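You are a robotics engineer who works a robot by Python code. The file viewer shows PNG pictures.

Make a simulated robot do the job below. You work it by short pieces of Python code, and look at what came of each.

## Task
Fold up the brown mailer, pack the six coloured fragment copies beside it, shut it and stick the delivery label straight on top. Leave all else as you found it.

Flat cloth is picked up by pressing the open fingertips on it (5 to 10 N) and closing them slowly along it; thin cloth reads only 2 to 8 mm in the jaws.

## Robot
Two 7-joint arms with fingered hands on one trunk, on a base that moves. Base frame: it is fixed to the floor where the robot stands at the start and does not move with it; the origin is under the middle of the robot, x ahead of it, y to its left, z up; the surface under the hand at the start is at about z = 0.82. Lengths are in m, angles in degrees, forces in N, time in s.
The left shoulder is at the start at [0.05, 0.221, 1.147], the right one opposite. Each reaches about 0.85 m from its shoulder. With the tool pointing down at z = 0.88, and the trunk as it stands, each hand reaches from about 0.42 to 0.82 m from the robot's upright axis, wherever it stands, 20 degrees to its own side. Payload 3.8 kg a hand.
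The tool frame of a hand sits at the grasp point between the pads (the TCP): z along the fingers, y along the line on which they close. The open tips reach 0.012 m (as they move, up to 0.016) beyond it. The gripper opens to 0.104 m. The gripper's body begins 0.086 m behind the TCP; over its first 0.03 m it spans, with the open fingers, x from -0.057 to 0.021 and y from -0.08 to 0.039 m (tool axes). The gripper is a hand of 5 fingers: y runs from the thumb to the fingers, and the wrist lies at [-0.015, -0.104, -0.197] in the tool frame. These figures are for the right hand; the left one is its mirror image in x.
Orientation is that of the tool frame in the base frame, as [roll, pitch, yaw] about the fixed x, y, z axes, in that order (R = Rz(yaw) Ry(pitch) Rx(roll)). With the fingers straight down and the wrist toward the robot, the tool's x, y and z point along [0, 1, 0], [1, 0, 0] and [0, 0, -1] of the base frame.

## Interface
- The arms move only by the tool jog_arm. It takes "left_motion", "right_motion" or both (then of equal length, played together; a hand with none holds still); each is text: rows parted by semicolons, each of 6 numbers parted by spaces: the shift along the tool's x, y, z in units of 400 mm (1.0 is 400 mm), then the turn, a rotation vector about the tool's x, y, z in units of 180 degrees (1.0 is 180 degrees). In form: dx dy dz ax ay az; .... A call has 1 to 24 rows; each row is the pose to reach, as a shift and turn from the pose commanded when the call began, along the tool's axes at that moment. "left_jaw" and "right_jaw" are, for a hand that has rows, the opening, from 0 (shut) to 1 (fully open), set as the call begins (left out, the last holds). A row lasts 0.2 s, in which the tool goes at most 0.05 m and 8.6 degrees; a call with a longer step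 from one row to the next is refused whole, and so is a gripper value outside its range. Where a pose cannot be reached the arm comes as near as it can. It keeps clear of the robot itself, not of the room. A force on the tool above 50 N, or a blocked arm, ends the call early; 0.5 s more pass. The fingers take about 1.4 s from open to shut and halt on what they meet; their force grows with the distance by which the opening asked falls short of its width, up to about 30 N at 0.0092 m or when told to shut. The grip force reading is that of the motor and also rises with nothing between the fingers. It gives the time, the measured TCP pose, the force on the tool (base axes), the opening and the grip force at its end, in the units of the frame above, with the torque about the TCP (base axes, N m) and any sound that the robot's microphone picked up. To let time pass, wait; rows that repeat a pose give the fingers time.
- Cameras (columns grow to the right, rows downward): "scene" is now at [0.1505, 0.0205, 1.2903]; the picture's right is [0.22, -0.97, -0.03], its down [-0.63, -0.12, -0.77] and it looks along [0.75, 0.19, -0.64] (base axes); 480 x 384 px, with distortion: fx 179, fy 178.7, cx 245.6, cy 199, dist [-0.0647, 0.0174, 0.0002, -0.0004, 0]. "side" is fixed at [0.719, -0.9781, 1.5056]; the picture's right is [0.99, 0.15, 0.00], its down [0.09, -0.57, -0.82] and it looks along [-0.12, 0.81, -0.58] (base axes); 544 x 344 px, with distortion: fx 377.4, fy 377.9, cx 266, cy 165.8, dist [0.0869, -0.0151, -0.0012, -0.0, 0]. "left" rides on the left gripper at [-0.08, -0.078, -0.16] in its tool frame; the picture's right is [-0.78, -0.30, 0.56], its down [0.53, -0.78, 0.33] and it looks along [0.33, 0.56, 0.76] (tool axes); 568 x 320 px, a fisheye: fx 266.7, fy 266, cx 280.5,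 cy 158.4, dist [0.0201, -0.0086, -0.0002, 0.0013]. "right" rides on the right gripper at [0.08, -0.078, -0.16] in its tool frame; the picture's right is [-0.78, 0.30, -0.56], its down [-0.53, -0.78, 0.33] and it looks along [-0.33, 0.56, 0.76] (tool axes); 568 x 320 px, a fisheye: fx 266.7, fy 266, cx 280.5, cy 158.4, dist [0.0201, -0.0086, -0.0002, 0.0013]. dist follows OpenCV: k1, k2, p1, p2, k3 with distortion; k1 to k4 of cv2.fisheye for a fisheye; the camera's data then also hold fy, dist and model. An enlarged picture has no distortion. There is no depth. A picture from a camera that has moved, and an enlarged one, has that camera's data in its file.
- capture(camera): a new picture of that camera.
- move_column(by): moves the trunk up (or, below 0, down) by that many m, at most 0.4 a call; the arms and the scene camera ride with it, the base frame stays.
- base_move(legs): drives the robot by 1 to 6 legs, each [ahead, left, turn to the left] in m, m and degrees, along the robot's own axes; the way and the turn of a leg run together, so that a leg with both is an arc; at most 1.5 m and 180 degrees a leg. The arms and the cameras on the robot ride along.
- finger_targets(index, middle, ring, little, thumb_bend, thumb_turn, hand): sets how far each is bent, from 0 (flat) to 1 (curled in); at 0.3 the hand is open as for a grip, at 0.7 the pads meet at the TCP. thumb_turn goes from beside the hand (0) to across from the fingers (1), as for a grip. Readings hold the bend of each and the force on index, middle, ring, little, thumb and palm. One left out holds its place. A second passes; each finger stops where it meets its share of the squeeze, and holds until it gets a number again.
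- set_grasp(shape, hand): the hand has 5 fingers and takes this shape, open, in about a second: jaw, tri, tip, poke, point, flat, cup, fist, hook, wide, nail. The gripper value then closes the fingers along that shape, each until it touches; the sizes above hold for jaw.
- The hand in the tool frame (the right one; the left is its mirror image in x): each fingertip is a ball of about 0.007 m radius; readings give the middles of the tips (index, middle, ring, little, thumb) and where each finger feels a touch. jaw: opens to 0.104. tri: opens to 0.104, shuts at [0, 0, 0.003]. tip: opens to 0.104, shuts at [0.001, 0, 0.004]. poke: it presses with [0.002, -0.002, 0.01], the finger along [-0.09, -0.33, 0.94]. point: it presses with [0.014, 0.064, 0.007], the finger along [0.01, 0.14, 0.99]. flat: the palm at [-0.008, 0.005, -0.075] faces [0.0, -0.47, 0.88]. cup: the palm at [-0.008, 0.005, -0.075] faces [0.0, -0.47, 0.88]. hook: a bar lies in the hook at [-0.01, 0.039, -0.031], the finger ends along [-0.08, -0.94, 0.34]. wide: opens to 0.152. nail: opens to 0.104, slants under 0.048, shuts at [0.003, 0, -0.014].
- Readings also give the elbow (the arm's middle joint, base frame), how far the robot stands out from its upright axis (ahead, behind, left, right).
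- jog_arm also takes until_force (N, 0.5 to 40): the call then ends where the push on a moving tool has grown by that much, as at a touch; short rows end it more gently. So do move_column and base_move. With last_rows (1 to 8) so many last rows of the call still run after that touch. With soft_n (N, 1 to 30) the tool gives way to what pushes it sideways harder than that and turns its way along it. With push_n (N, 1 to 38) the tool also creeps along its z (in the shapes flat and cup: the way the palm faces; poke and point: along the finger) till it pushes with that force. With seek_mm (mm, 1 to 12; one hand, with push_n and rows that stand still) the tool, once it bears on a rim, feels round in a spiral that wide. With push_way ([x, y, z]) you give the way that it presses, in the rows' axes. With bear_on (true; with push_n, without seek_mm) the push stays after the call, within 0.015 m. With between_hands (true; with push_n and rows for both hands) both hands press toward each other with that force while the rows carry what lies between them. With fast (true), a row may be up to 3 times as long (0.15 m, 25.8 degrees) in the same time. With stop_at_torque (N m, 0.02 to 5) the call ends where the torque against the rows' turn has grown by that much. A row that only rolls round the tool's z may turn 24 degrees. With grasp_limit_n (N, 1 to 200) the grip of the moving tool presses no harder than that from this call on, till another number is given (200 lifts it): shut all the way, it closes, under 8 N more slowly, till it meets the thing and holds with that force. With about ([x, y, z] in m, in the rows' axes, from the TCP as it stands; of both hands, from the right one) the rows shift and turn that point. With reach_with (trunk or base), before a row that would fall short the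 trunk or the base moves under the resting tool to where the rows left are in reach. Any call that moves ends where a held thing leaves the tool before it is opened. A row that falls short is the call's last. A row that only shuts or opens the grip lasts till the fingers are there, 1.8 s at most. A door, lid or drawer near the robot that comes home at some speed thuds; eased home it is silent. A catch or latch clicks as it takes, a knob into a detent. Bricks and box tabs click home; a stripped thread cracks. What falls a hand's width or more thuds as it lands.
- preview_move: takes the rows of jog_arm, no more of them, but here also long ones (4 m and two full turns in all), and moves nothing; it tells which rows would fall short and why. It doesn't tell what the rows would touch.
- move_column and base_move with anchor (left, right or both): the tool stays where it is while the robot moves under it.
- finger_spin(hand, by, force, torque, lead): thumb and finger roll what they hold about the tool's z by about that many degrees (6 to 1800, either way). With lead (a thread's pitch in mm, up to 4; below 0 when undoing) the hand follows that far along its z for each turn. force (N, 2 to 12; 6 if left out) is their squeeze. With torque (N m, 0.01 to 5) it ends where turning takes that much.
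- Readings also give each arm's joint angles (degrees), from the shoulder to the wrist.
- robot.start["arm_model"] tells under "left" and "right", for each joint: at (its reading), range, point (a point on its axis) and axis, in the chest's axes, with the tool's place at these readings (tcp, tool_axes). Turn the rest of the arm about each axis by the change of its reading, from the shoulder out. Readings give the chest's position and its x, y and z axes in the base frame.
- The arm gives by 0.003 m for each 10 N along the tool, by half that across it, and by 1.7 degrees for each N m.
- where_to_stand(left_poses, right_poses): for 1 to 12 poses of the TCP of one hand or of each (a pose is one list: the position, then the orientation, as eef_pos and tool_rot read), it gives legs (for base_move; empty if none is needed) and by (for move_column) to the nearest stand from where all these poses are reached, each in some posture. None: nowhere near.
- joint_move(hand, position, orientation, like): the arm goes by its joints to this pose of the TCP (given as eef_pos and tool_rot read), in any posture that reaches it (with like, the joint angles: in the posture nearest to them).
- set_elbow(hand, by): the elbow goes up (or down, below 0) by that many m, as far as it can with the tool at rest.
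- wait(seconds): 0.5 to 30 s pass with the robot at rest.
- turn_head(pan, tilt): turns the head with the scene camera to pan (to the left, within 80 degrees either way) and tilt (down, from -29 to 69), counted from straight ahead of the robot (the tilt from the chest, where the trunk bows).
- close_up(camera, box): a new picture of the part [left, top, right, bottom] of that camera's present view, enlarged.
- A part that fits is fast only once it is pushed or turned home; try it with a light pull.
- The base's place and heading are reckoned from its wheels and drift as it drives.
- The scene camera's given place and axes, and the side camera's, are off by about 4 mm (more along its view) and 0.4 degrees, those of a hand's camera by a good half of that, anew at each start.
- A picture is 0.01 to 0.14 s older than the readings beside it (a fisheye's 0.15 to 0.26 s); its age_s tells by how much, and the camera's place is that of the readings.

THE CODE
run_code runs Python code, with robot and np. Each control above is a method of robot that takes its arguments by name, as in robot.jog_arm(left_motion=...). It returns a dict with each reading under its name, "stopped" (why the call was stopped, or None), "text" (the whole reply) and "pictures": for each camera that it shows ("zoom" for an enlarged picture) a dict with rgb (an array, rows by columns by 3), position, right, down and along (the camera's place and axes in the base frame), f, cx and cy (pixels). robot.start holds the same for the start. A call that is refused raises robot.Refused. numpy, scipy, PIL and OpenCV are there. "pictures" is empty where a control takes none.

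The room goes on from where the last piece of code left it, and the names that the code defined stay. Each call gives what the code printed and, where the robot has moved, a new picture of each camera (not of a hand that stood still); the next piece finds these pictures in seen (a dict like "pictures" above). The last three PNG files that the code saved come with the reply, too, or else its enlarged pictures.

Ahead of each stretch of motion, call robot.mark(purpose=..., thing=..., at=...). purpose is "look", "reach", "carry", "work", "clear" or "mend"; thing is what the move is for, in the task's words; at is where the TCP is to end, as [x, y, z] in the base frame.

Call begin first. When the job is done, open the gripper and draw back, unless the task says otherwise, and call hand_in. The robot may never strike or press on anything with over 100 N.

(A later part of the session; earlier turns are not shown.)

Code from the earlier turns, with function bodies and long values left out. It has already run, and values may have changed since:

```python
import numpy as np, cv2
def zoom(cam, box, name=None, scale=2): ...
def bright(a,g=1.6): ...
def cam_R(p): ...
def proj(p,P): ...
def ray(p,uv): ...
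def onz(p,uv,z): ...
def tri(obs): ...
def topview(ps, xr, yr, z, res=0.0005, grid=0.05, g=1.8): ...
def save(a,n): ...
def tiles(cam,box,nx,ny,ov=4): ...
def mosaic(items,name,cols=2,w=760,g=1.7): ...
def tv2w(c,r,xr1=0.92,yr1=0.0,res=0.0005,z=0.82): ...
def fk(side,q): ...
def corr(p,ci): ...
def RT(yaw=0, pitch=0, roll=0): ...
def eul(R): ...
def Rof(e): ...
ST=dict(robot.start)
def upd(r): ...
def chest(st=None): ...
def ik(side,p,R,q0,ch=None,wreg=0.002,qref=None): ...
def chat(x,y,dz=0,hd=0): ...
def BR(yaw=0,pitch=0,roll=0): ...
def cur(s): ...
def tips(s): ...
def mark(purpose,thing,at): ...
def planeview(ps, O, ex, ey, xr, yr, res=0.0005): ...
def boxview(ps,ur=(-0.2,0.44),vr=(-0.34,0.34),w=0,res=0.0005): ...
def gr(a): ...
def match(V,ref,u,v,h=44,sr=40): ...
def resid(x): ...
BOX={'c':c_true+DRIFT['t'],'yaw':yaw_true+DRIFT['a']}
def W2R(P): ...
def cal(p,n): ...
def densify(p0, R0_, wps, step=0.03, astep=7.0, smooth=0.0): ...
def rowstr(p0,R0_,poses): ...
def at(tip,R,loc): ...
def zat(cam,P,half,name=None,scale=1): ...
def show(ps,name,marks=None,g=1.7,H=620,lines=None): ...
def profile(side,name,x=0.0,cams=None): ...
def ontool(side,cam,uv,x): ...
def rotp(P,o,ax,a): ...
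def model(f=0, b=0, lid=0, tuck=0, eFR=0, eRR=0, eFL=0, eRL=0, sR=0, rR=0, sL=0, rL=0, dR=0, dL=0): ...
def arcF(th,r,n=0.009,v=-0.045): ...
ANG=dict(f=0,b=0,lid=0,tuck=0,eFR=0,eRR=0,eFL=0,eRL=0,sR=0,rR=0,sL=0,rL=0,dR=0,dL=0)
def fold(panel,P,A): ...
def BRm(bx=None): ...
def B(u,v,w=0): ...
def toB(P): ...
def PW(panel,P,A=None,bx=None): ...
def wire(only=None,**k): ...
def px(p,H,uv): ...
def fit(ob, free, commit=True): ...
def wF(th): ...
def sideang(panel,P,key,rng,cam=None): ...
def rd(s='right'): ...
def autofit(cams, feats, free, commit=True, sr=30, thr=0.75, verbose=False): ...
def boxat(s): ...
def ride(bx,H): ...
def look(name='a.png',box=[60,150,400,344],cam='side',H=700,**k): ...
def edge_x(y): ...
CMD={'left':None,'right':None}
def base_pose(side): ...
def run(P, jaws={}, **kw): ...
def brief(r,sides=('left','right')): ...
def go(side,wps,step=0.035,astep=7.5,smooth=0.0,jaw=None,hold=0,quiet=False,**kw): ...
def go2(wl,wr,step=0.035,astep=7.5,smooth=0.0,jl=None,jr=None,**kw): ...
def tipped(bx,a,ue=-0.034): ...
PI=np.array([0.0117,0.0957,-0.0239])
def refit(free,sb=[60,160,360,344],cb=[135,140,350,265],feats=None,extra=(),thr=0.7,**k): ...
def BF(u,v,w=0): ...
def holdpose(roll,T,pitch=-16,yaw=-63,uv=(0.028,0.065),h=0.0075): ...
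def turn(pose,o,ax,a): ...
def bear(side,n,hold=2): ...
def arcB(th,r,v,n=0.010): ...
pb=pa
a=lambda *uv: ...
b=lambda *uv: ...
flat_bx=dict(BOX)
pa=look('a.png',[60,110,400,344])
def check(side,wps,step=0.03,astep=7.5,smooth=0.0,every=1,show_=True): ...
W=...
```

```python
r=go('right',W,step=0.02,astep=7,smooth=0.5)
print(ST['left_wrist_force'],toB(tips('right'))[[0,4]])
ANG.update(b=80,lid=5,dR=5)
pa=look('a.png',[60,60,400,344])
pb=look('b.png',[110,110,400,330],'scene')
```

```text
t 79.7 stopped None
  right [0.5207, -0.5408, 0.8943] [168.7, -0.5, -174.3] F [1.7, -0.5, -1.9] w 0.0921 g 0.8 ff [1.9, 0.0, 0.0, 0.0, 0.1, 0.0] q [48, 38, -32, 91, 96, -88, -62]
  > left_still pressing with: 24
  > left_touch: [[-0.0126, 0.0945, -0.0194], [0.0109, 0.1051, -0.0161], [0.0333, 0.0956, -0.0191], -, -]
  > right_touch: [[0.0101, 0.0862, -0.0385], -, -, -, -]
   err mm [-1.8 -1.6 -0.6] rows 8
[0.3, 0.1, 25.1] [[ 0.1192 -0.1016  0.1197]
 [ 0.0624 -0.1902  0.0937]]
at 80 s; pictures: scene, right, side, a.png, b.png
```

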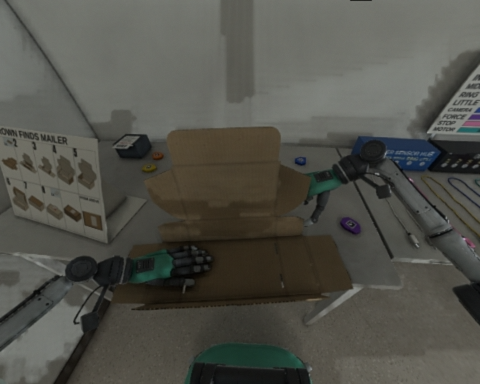

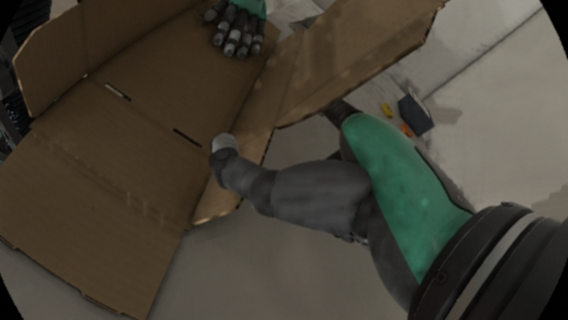

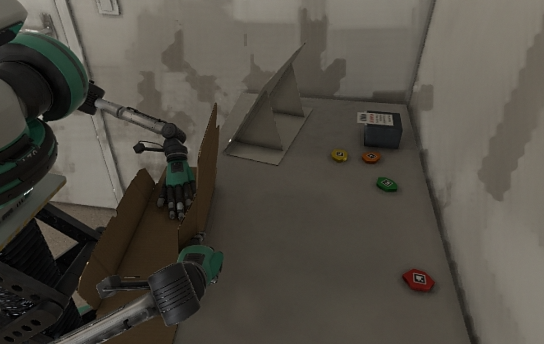

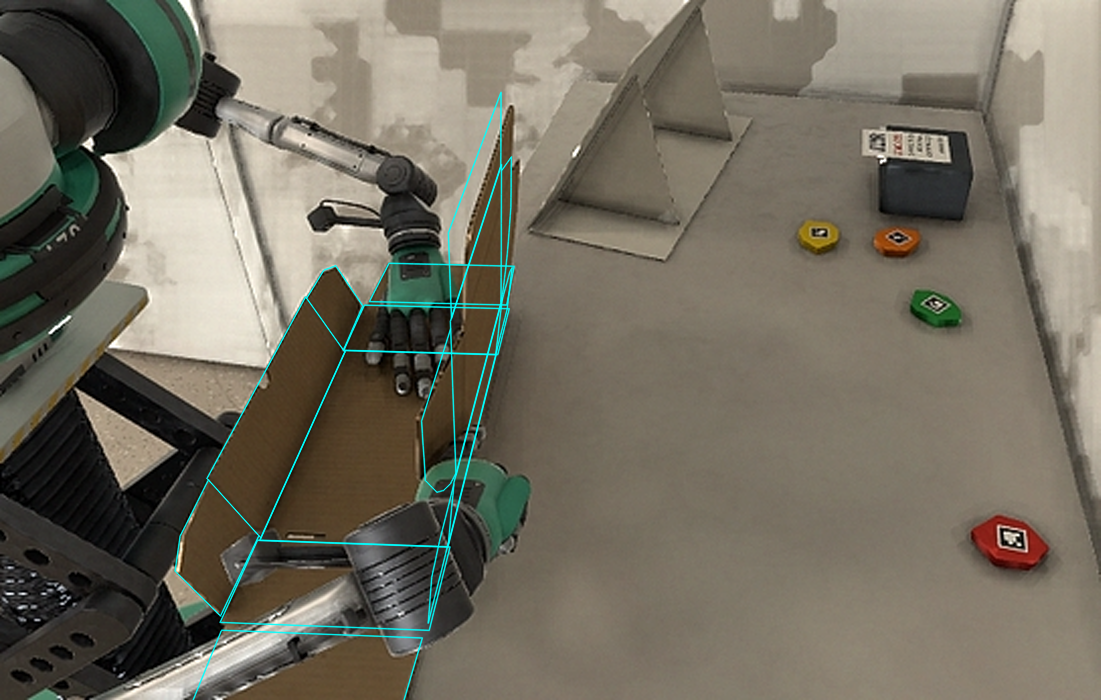

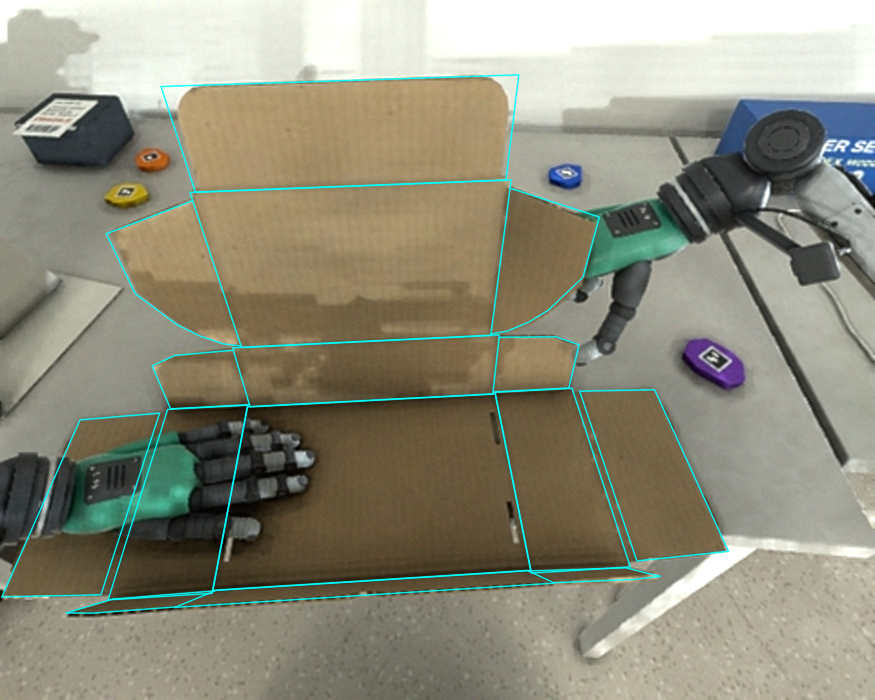

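```python
W=[at(arcB(th,r_,-0.103),BR(90,pi,ro),PI) for th,r_,pi,ro in[(91,0.102,-5,2),(100,0.087,1,5),(110,0.074,6,9),(120,0.068,10,13),(131,0.067,13,16)]]
o=check('right',W,0.014)
r=go('right',W,step=0.014,astep=6,smooth=0.5)
def tipang(side='right'):
    t=toB(tips(side)[0]); rr=np.hypot(t[0]-0.084,t[2]); return np.degrees(np.arctan2(t[2],t[0]-0.084)+np.arcsin(0.009/rr)),rr,t
print(ST['left_wrist_force'],ST['left_finger forces'],tipang())
ANG.update(b=tipang()[0],lid=3,dR=10)
pa=look('a.png',[60,60,400,344])
```

```text
right 5 rows; max err 0.0 0.0 qmin [  49.   37.  -45.   94.   87. -103.  -59.] qmax [ 56.  40. -34.  97.  93. -89. -44.]
  preview: every row is in reach | right fingertips at the last pose, as now bent (base frame): [[0.45, -0.452, 0.879], [0.483, -0.553, 0.919], [0.499, -0.552, 0.92], [0.515, -0.551, 0.921], [0.409, -0.548, 0.906]]
t 81.4 stopped None
  right [0.461, -0.5546, 0.874] [-167.2, -16.4, -174.7] F [3.5, -0.1, 1.1] w 0.0837 g 1.6 ff [2.6, 0.0, 0.1, 0.0, 0.0, 0.0] q [56, 37, -45, 95, 87, -103, -44]
  > left_still pressing with: 24
  > left_touch: [[-0.0118, 0.094, -0.0192], [0.0105, 0.1049, -0.0159], [0.0334, 0.0961, -0.0185], -, -]
  > right_touch: [[0.0145, 0.0985, -0.0207], -, -, -, -]
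   err mm [ 0.8  0.2 -0.4] rows 6
[-0.5, 1.5, 23.6] [1.0, 17.3, 5.8, 0.1, 0.0, 0.1] (np.float64(128.26988715372792), np.float64(0.06745686064639964), array([ 0.0497, -0.1035,  0.0581]))
at 81 s; pictures: scene, right, side, a.png
```

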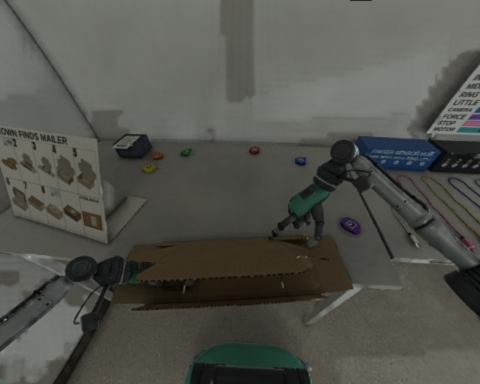

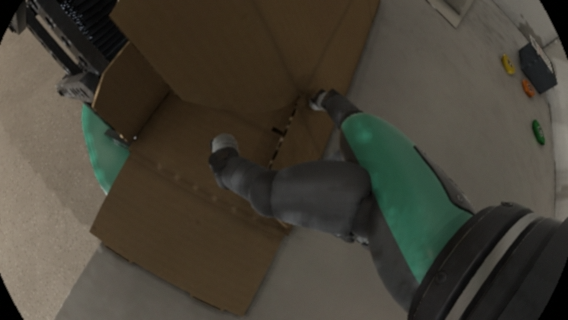

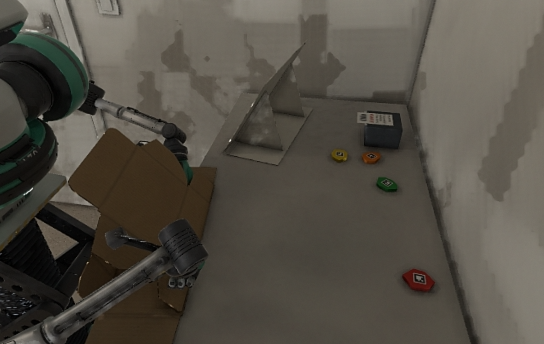

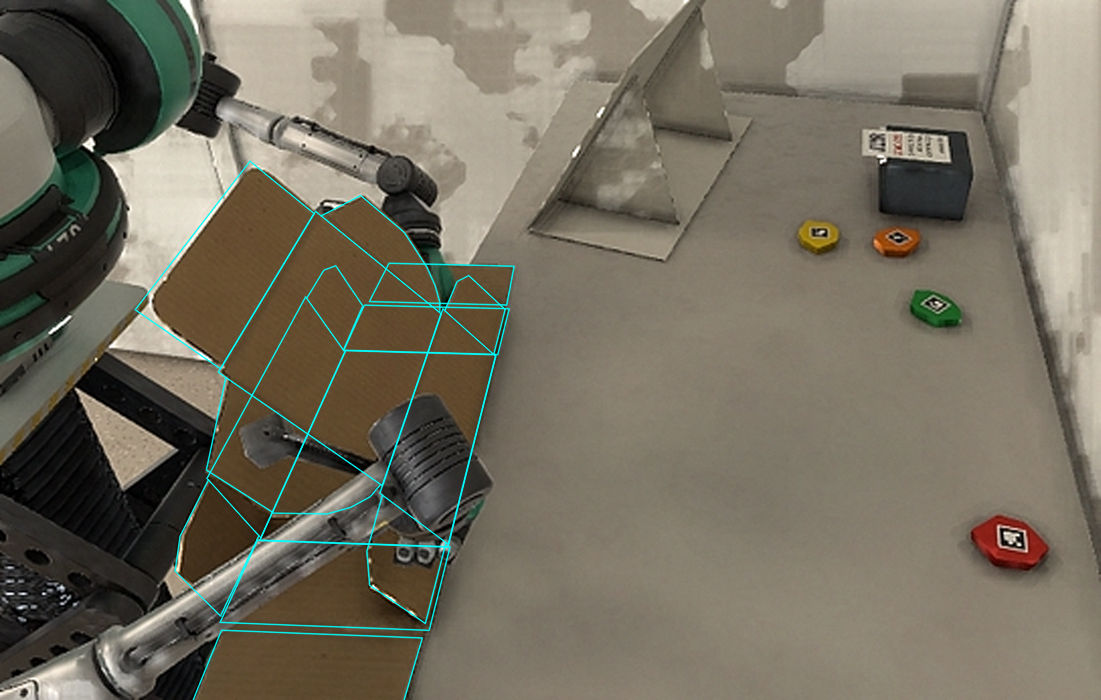

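```python
W=[at(arcB(th,0.067,-0.103),BR(90,13,16),PI) for th in(137,143,148)]
r=go('right',W,step=0.006,until_force=4.5); print(tipang(),ST['left_finger forces'])
for dt in(1.5,2.5,4):
    r=upd(robot.wait(seconds=dt)); print(rd(),np.round(tipang()[0],1))
ANG.update(b=tipang()[0],lid=3,dR=10)
pa=look('a.png',[60,60,400,344])
```

```text
t 82.8 stopped stopped in row 4 (right hand): the force on the tool changed by as much as was asked; the commanded pose now lies on the row's line, as far along as the tool got
  right [0.451, -0.5559, 0.868] [-167.8, -16.2, -174.3] F [2.5, 0.5, 0.7] w 0.0858 g 1.1 ff [2.4, 0.0, 0.0, 0.0, 0.0, 0.0] q [54, 38, -44, 97, 88, -102, -44]
  > left_still pressing with: 24
  > left_touch: [[-0.0129, 0.0939, -0.0187], [0.011, 0.1053, -0.0156], [0.0332, 0.0959, -0.0194], -, -]
  > right_touch: [[0.0205, 0.0995, -0.0244], -, -, -, -]
   err mm [5.8 0.5 6.7] rows 4
(np.float64(137.2941517234694), np.float64(0.07524920594668089), array([ 0.0352, -0.0974,  0.0573])) [2.5, 17.4, 3.6, 0.0, 0.0, 0.1]
(84.4, [3.1, 0.0, 0.1, 0.0, 0.1, 0.0], [2.2, 1.2, 1.8], [2.04, 0.63, 1.98]) 136.7
(86.9, [2.3, 0.0, 0.0, 0.1, 0.1, 0.1], [2.4, -0.8, 1.5], [1.93, 0.38, 1.84]) 136.1
(91.0, [1.0, 0.1, 0.0, 0.1, 0.1, 0.0], [0.9, 1.4, 1.3], [1.5, 0.53, 1.59]) 133.7
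at 91 s; pictures: scene, right, left, side, a.png
```

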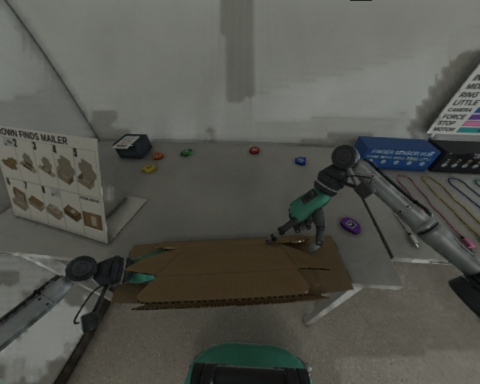

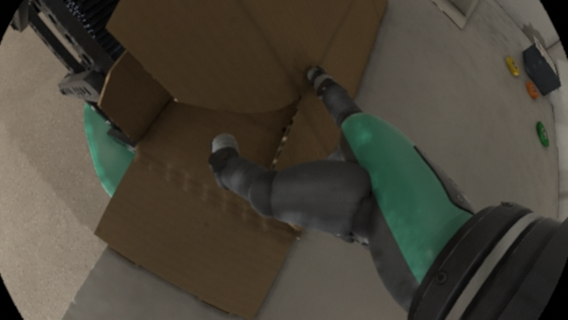

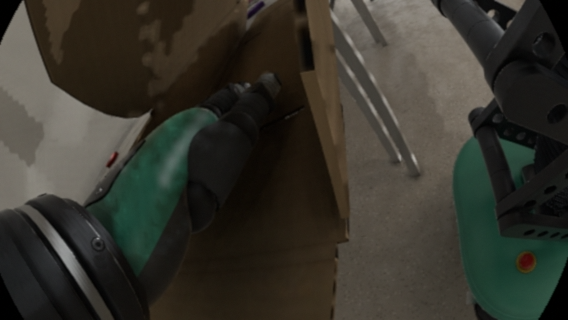

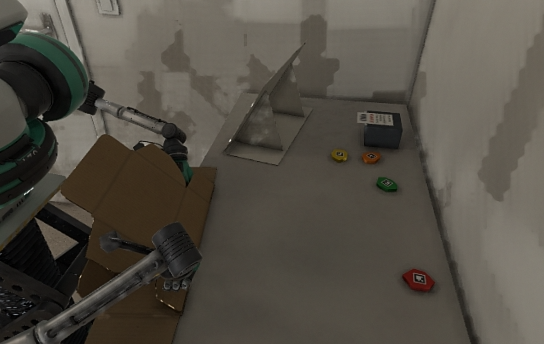

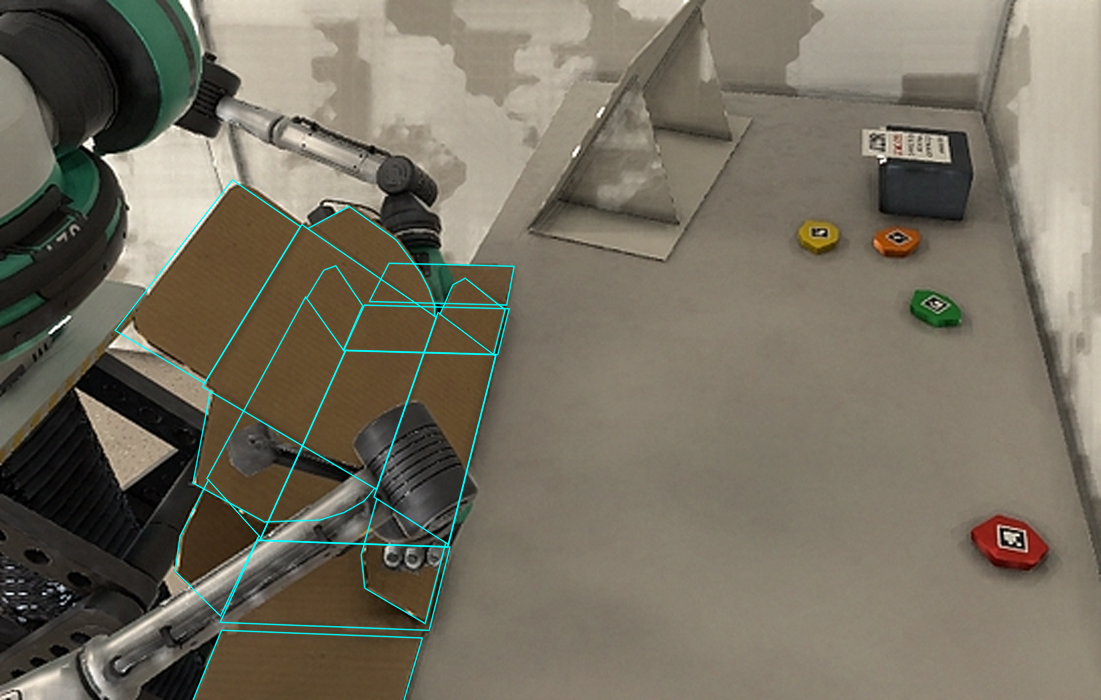

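```python
print(ST['right_fingertips'],ST['right_bend'],tipang())
for dt in(3,4):
    r=upd(robot.wait(seconds=dt)); print(rd(),np.round(tipang()[0],1),ST['right_fingertips'][0])
```

```text
[[0.0182, 0.103, -0.0367], [-0.0097, -0.0116, -0.0486], [-0.0246, -0.0141, -0.0543], [-0.0406, -0.0146, -0.06], [0.0578, 0.0075, -0.02]] [0.0, 0.95, 0.95, 0.95, 0.81, 0.51] (np.float64(133.65767128372931), np.float64(0.08087200571190181), array([ 0.035 , -0.0944,  0.0644]))
(94.0, [2.3, 0.0, 0.0, 0.1, 0.0, 0.1], [0.5, 0.4, 2.4], [1.48, 0.5, 1.25]) 137.4 [0.0005, 0.089, -0.018]
(98.0, [1.4, 0.0, 0.0, 0.0, 0.1, 0.0], [0.6, -0.7, 0.3], [2.04, 0.5, 1.28]) 131.5 [0.0012, 0.0994, -0.0284]
at 98 s; pictures: scene, side
```

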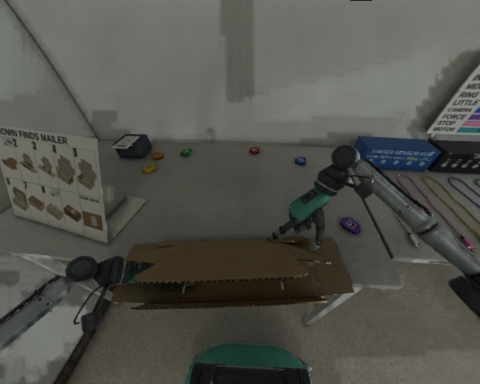

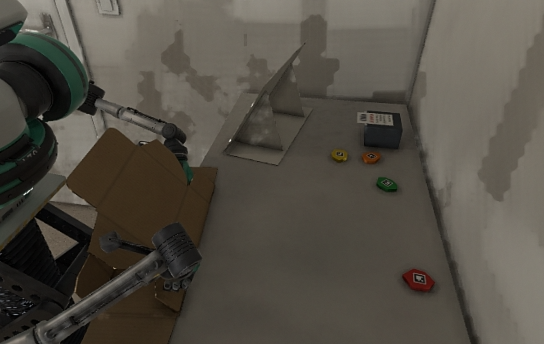

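```python
CMD['right']=None
W=[at(arcB(th,r_,v),BR(90,pi,ro),PI) for th,r_,v,pi,ro in[(118,0.067,-0.103,13,14),(100,0.067,-0.103,13,9),(84,0.067,-0.105,13,4),(70,0.067,-0.108,14,0),(58,0.067,-0.115,15,0)]]
mark('clear','rear wall of the brown mailer',W[-1][0])
r=go('right',W,step=0.016,astep=6,smooth=0.5)
print(tipang(),ST['right_fingertips'][0])
ANG.update(b=72,lid=0,dR=8)
pa=look('a.png',[60,60,400,344])
pb=look('b.png',[110,110,400,330],'scene')
```

```text
t 100.7 stopped None
  right [0.5434, -0.5566, 0.8723] [-164.8, 0.0, -174.2] F [1.0, -0.8, -0.7] w 0.0844 g 0.1 ff [0.0, 0.0, 0.0, 0.1, 0.1, 0.1] q [60, 34, -46, 89, 76, -95, -54]
  > left_still pressing with: 24
  > left_touch: [[-0.0114, 0.0941, -0.0191], [0.0111, 0.1052, -0.0159], [0.033, 0.0956, -0.0192], -, -]
   err mm [ 1.1  2.  -3.1] rows 7
(np.float64(55.773912658856574), np.float64(0.06638343504749793), array([ 0.1284, -0.1124,  0.0493])) [0.0125, 0.0961, -0.0253]
at 101 s; pictures: scene, right, side, a.png, b.png
```

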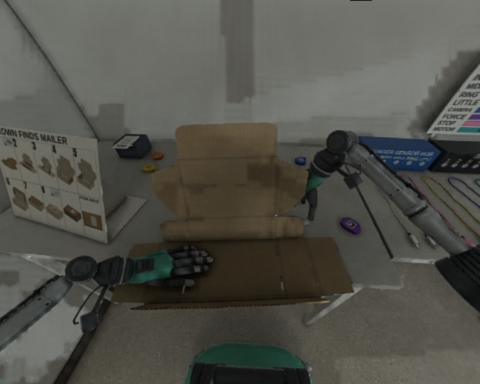

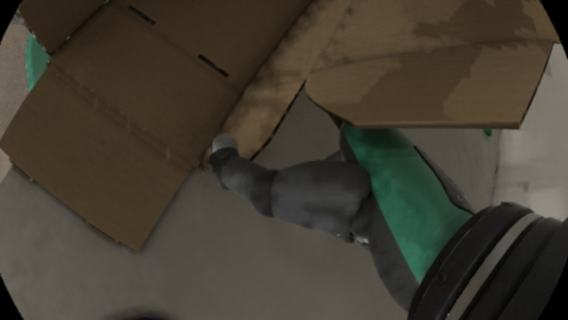

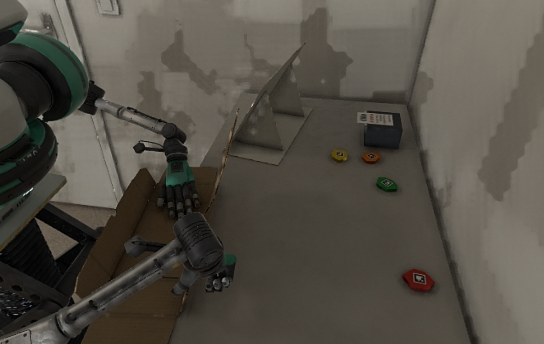

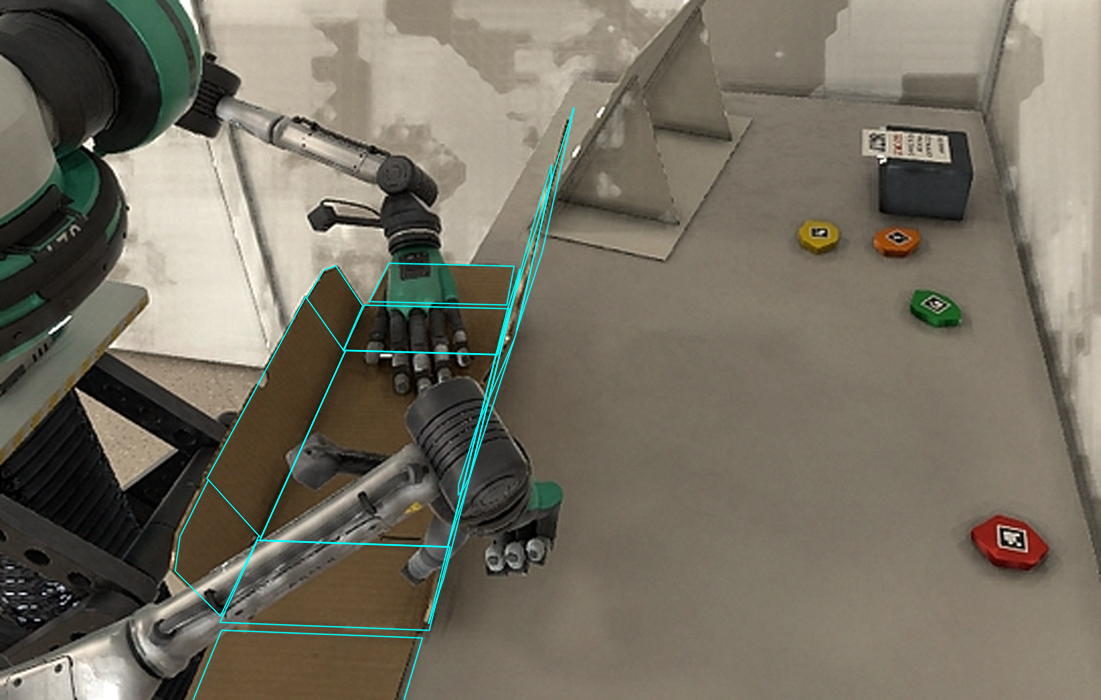

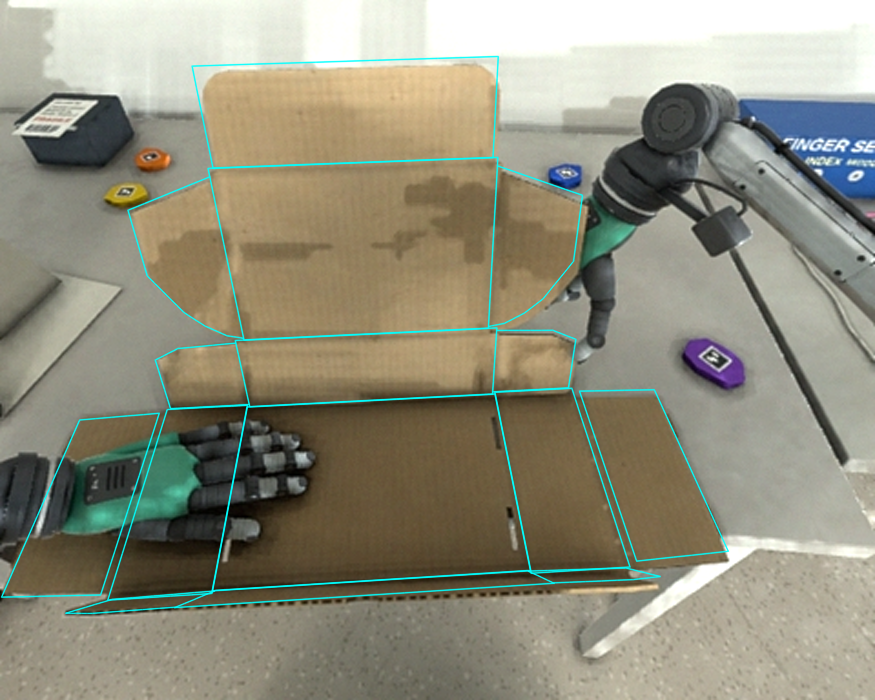

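```python
FB=[('base',0.045,-0.1229),('base',-0.045,-0.1228),('base',-0.045,0.1229),('base',0.045,0.1227),('iL',0.0788,0.2972),('iR',0.0788,-0.2972),('iR',-0.0793,-0.2971),('iL',-0.0793,0.2971)]
ANG['dR']=3
ob=refit(['x','y','yaw'],sb=[60,160,260,344],cb=[100,225,370,320],feats=FB,extra=['right'])
b=lambda *uv:(pb,px(pb,700,uv))
fit([(*b(657,587),'eFR',(-0.148,-0.2065)),(*b(67,612),'eFL',(-0.148,0.2065)),(*b(364,601),'front',(-0.156,0))],['f'])
def earpt(which,e,rho=0.068,h=0.045,n=0.009,wall=None):
    # which: 'RR','FR','RL','FL'
    sg=1 if which[1]=='L' else -1; su=1 if which[0]=='R' else -1
    wb=np.radians(wall); up=np.array([su*np.cos(wb),0,np.sin(wb)]); nin=np.array([-su*np.sin(wb),0,np.cos(wb)]); out=np.array([0,sg,0.])
    t=np.radians(e); P=np.array([su*0.084,sg*0.1263,0])+up*h+rho*(out*np.cos(t)+nin*np.sin(t))+n*(-nin*np.cos(t)+out*np.sin(t))
    return B(*P)
W=[at(earpt('RR',-10,0.068,0.042,0.014,66),BR(90,17),PI)]
for e,wall,ya,pi in[(10,72,90,18),(30,80,90,19),(50,82,88,20),(70,80,82,21),(90,75,72,22),(110,71,60,22),(128,68,46,22),(144,66,35,22),(158,66,28,22)]:
    W.append(at(earpt('RR',e,0.066,0.040,0.009,wall),BR(ya,pi),PI))
RTIP=np.array(ST['right_fingertips'])
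for w in W: print(np.round(toB(w[1]@PI+w[0]),3),'thumb',np.round(toB(w[1]@RTIP[4]+w[0]),3),'knuckle',np.round(toB(w[1]@[-0.058,0.015,-0.07]+w[0]),3),'cam',np.round(toB(w[1]@[0.08,-0.078,-0.16]+w[0]),3))
o=check('right',W,0.02)
```

```text
9 features
fit {'c': array([ 0.3819, -0.3587,  0.8222]), 'yaw': 4.77, 'pitch': 0.0, 'roll': 0.0} {} res [1.5 3.2 2.1 3.6 3.4 3.5 3.3 2.7 3.3]
fit {'c': array([ 0.3819, -0.3587,  0.8222]), 'yaw': 4.77, 'pitch': 0.0, 'roll': 0.0} {'f': 66.1} res [0.9 3.1 1.4]
[ 0.124 -0.191  0.028] thumb [ 0.078 -0.276  0.05 ] knuckle [ 0.194 -0.255  0.096] cam [ 0.056 -0.317  0.209]
[ 0.094 -0.193  0.039] thumb [ 0.048 -0.278  0.062] knuckle [ 0.164 -0.255  0.108] cam [ 0.026 -0.316  0.222]
[ 0.066 -0.188  0.044] thumb [ 0.02  -0.273  0.069] knuckle [ 0.136 -0.249  0.114] cam [-0.002 -0.308  0.229]
[ 0.045 -0.176  0.046] thumb [-0.004 -0.258  0.072] knuckle [ 0.113 -0.238  0.117] cam [-0.027 -0.29   0.233]
[ 0.033 -0.157  0.05 ] thumb [-0.024 -0.234  0.078] knuckle [ 0.094 -0.225  0.122] cam [-0.051 -0.26   0.239]
[ 0.031 -0.135  0.056] thumb [-0.039 -0.2    0.085] knuckle [ 0.079 -0.212  0.129] cam [-0.068 -0.219  0.247]
[ 0.035 -0.112  0.059] thumb [-0.046 -0.161  0.088] knuckle [ 0.067 -0.197  0.132] cam [-0.079 -0.173  0.25 ]
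[ 0.046 -0.093  0.059] thumb [-0.045 -0.121  0.088] knuckle [ 0.056 -0.183  0.132] cam [-0.08  -0.124  0.25 ]
[ 0.058 -0.078  0.055] thumb [-0.036 -0.088  0.085] knuckle [ 0.051 -0.168  0.128] cam [-0.071 -0.085  0.247]
[ 0.07  -0.068  0.05 ] thumb [-0.025 -0.067  0.079] knuckle [ 0.052 -0.157  0.123] cam [-0.059 -0.06   0.241]
right 18 rows; max err 0.0 0.0 qmin [  47.   36.  -50.   89.   52. -105.  -62.] qmax [ 59.  55. -40. 132.  80. -94.  37.]
  preview: every row is in reach | right fingertips at the last pose, as now bent (base frame): [[0.457, -0.421, 0.875], [0.391, -0.488, 0.937], [0.4, -0.5, 0.943], [0.409, -0.513, 0.948], [0.362, -0.428, 0.903]]
at 101 s; pictures: scene, side, 384_zoom.png, 385_zoom.png, 386_zoom.png
```

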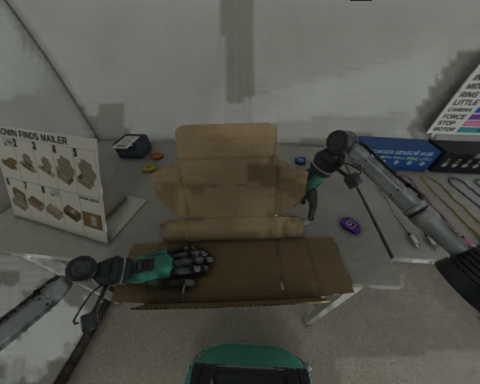

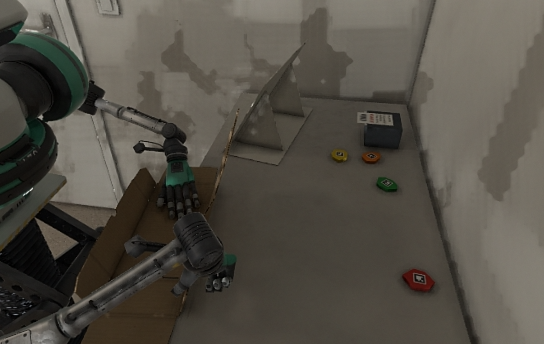

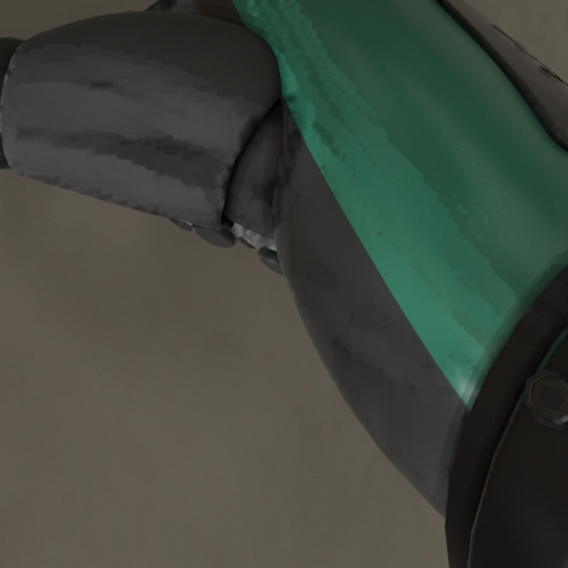

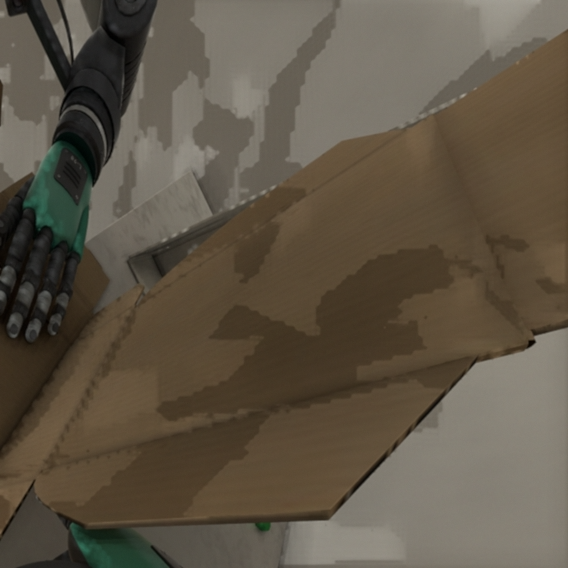

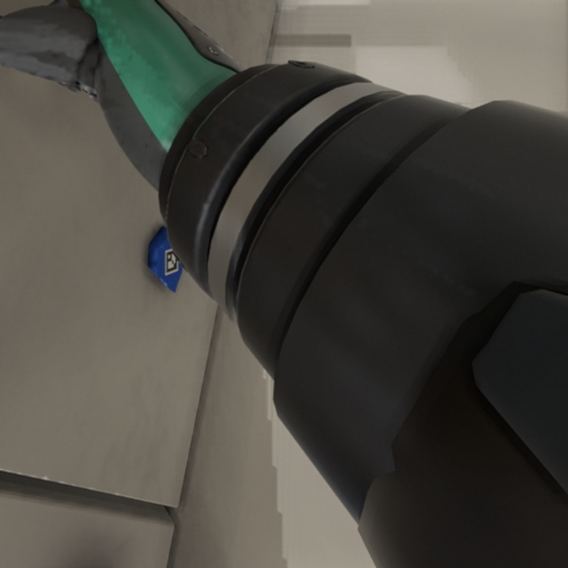

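```python
mark('work','right rear ear of the brown mailer',W[-1][0])
r=go('right',W[:7],step=0.018,astep=7,smooth=0.5)
print(toB(tips('right')[0]))
ANG.update(eRR=108,b=72)
pb=look('b.png',[150,160,360,320],'scene')
```

```text
t 104.2 stopped None
  right [0.3943, -0.5619, 0.8973] [-158.0, 0.2, 154.7] F [0.2, -1.1, -0.3] w 0.0786 g 0.2 ff [0.6, 0.0, 0.0, 0.0, 0.1, 0.0] q [48, 51, -42, 129, 70, -96, -3]
  > left_still pressing with: 24
  > left_touch: [[-0.0123, 0.0952, -0.0192], [0.0114, 0.1046, -0.0154], [0.0329, 0.096, -0.0201], -, -]
  > right_touch: [[0.0215, 0.1001, -0.0195], -, -, -, -]
   err mm [-1.2 -1.   2.4] rows 15
[ 0.0274 -0.1151  0.0592]
at 104 s; pictures: scene, right, left, side, b.png
```

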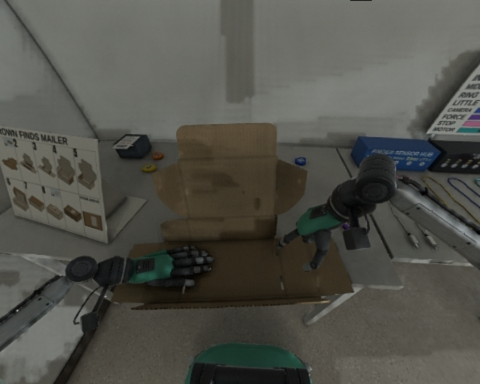

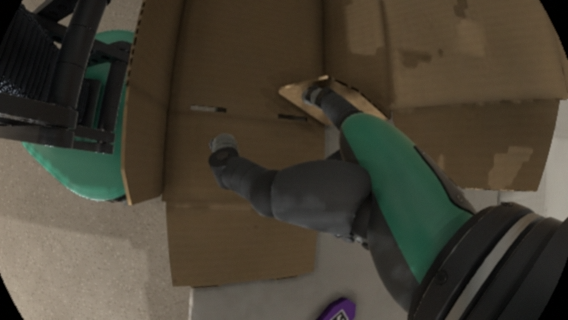

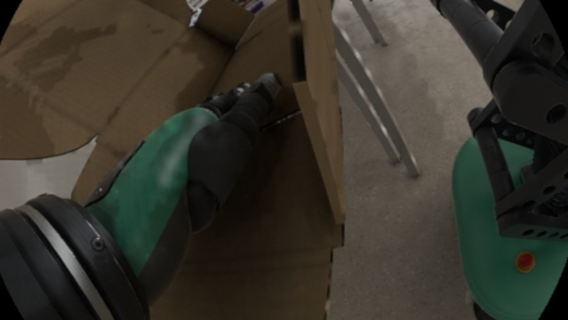

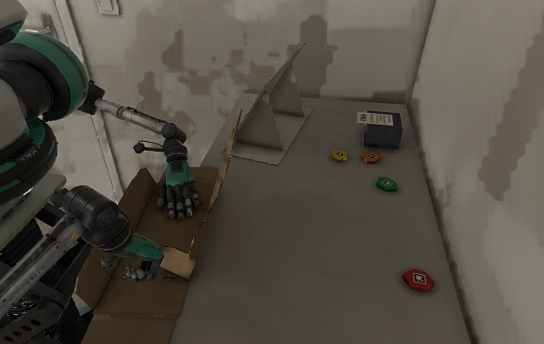

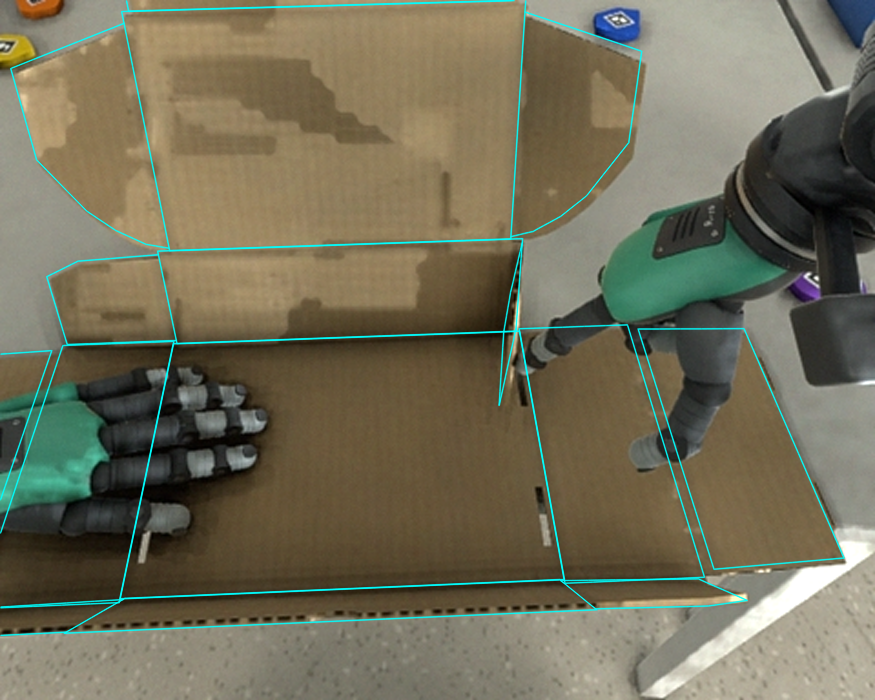

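```python
W2=[at(earpt('RR',e,0.062,0.040,0.008,wall),BR(ya,22),PI) for e,wall,ya in[(128,69,46),(144,67,35),(158,66,28),(166,65,26)]]
r=go('right',W2,step=0.016,astep=7,smooth=0.5)
r=upd(robot.wait(seconds=4)); print(rd(),toB(tips('right')[0]))
pb=look('a.png',[150,160,360,320],'scene',eRR=162,b=68)
W3=[at(earpt('RR',e,0.062,0.040,0.010,70),BR(ya,22),PI) for e,ya in[(145,35),(125,48),(105,62),(85,75),(62,85)]]
mark('clear','right rear ear of the brown mailer',W3[-1][0])
r=go('right',W3,step=0.025,astep=8,smooth=0.5)
ANG.update(eRR=85,b=70)
pb=look('b.png',[150,160,360,320],'scene')
```

```text
t 107.6 stopped None
  right [0.3897, -0.4796, 0.8809] [-158.2, 0.1, 120.9] F [0.4, 0.0, 0.4] w 0.0866 g 0.2 ff [0.6, 0.0, 0.0, 0.1, 0.1, 0.0] q [49, 36, -51, 128, 51, -104, 38]
  > left_still pressing with: 24
  > left_touch: [[-0.0124, 0.0942, -0.0188], [0.0107, 0.1053, -0.0163], [0.0329, 0.0967, -0.0199], -, -]
  > right_touch: [[0.0075, 0.107, -0.0282], -, -, -, -]
   err mm [ 0.1  0.3 -0.9] rows 6
(111.7, [0.6, 0.0, 0.0, 0.0, 0.2, 0.1], [-0.8, 0.2, -0.6], [-0.47, -0.25, 0.28]) [ 0.0785 -0.0568  0.0482]
t 113.9 stopped None
  right [0.4573, -0.6172, 0.8918] [-158.0, -0.3, 179.7] F [-0.2, -0.2, -0.3] w 0.0842 g 0.0 ff [0.1, 0.0, 0.0, 0.0, 0.0, 0.0] q [52, 52, -42, 113, 79, -97, -41]
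  > left_still pressing with: 24
  > left_touch: [[-0.0117, 0.0947, -0.019], [0.0123, 0.1048, -0.016], [0.0329, 0.0963, -0.0192], -, -]
   err mm [-0.  -1.3  1.2] rows 8
at 114 s; pictures: scene, right, side, a.png, b.png
```

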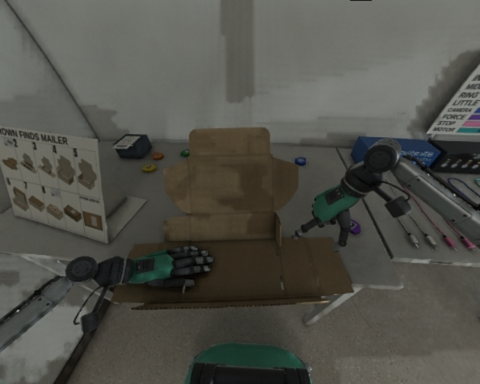

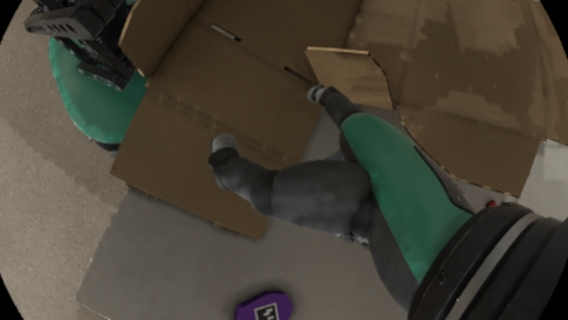

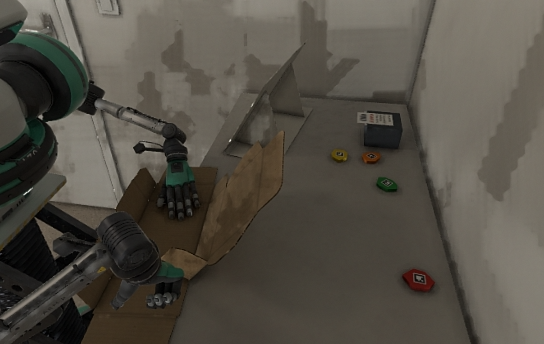

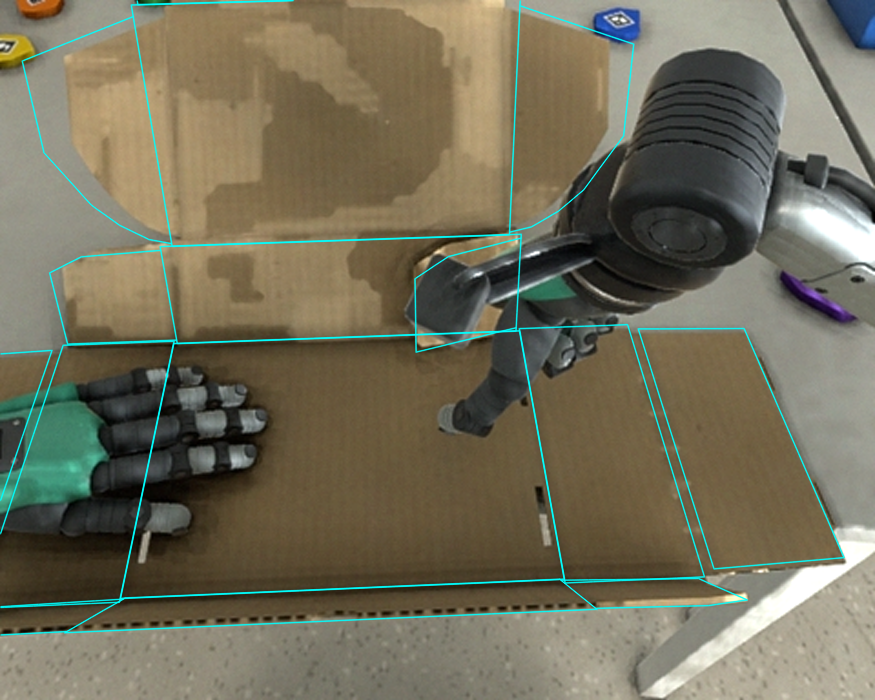

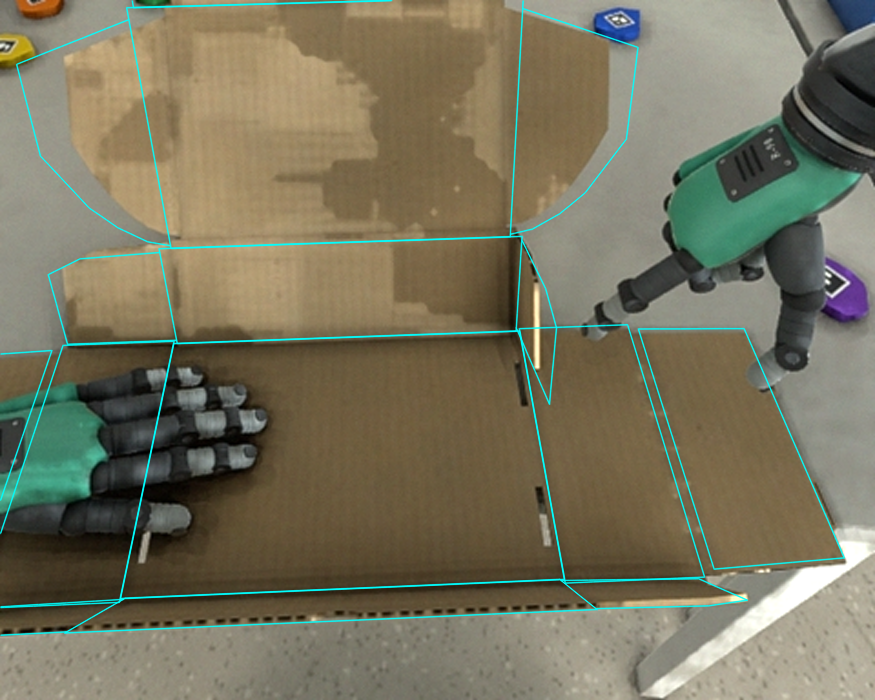

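```python
ANG.update(b=53,eRR=95)
pr=cur('right')[0]
mark('reach','front wall of the brown mailer',pr+[-0.10,0,0])
r=upd(robot.base_move(legs=[[-0.10,0,0]],anchor='left')); brief(r); print(r['robot x, y, heading'])
CMD['left']=CMD['right']=None
cs=[cal(p,'scene') for p in tiles('scene',[120,195,350,275],4,2)]
ob=autofit([cs],FB,['x','y','yaw'],thr=0.7)
pb=look('b.png',[130,110,360,280],'scene',H=800)
pa=look('a.png',[60,100,400,344])
```

```text
t 117.2 stopped None
  left [0.3518, -0.2116, 0.7743] [161.7, 1.0, 21.5] F [-0.5, -2.7, 22.5] w 0.0961 g 0.0 ff [1.7, 18.0, 3.5, 0.0, 0.0, 0.0] q [3, 48, -8, 107, 94, -60, -64]
  right [0.3571, -0.6166, 0.8926] [-157.9, -0.2, 179.6] F [-0.2, 0.3, -0.9] w 0.0842 g 0.1 ff [0.0, 0.0, 0.1, 0.0, 0.0, 0.1] q [52, 52, -42, 113, 79, -97, -41]
  > left_still pressing with: 24
  > left_touch: [[-0.0117, 0.0936, -0.0193], [0.0109, 0.105, -0.0157], [0.033, 0.0959, -0.0189], -, -]
[-0.0656, -0.4099, 0.4]
4 features
fit {'c': array([ 0.3791, -0.3604,  0.8222]), 'yaw': 4.97, 'pitch': 0.0, 'roll': 0.0} {} res [1.  1.1 1.4 1. ]
at 117 s; pictures: scene, right, left, side, b.png, a.png
```

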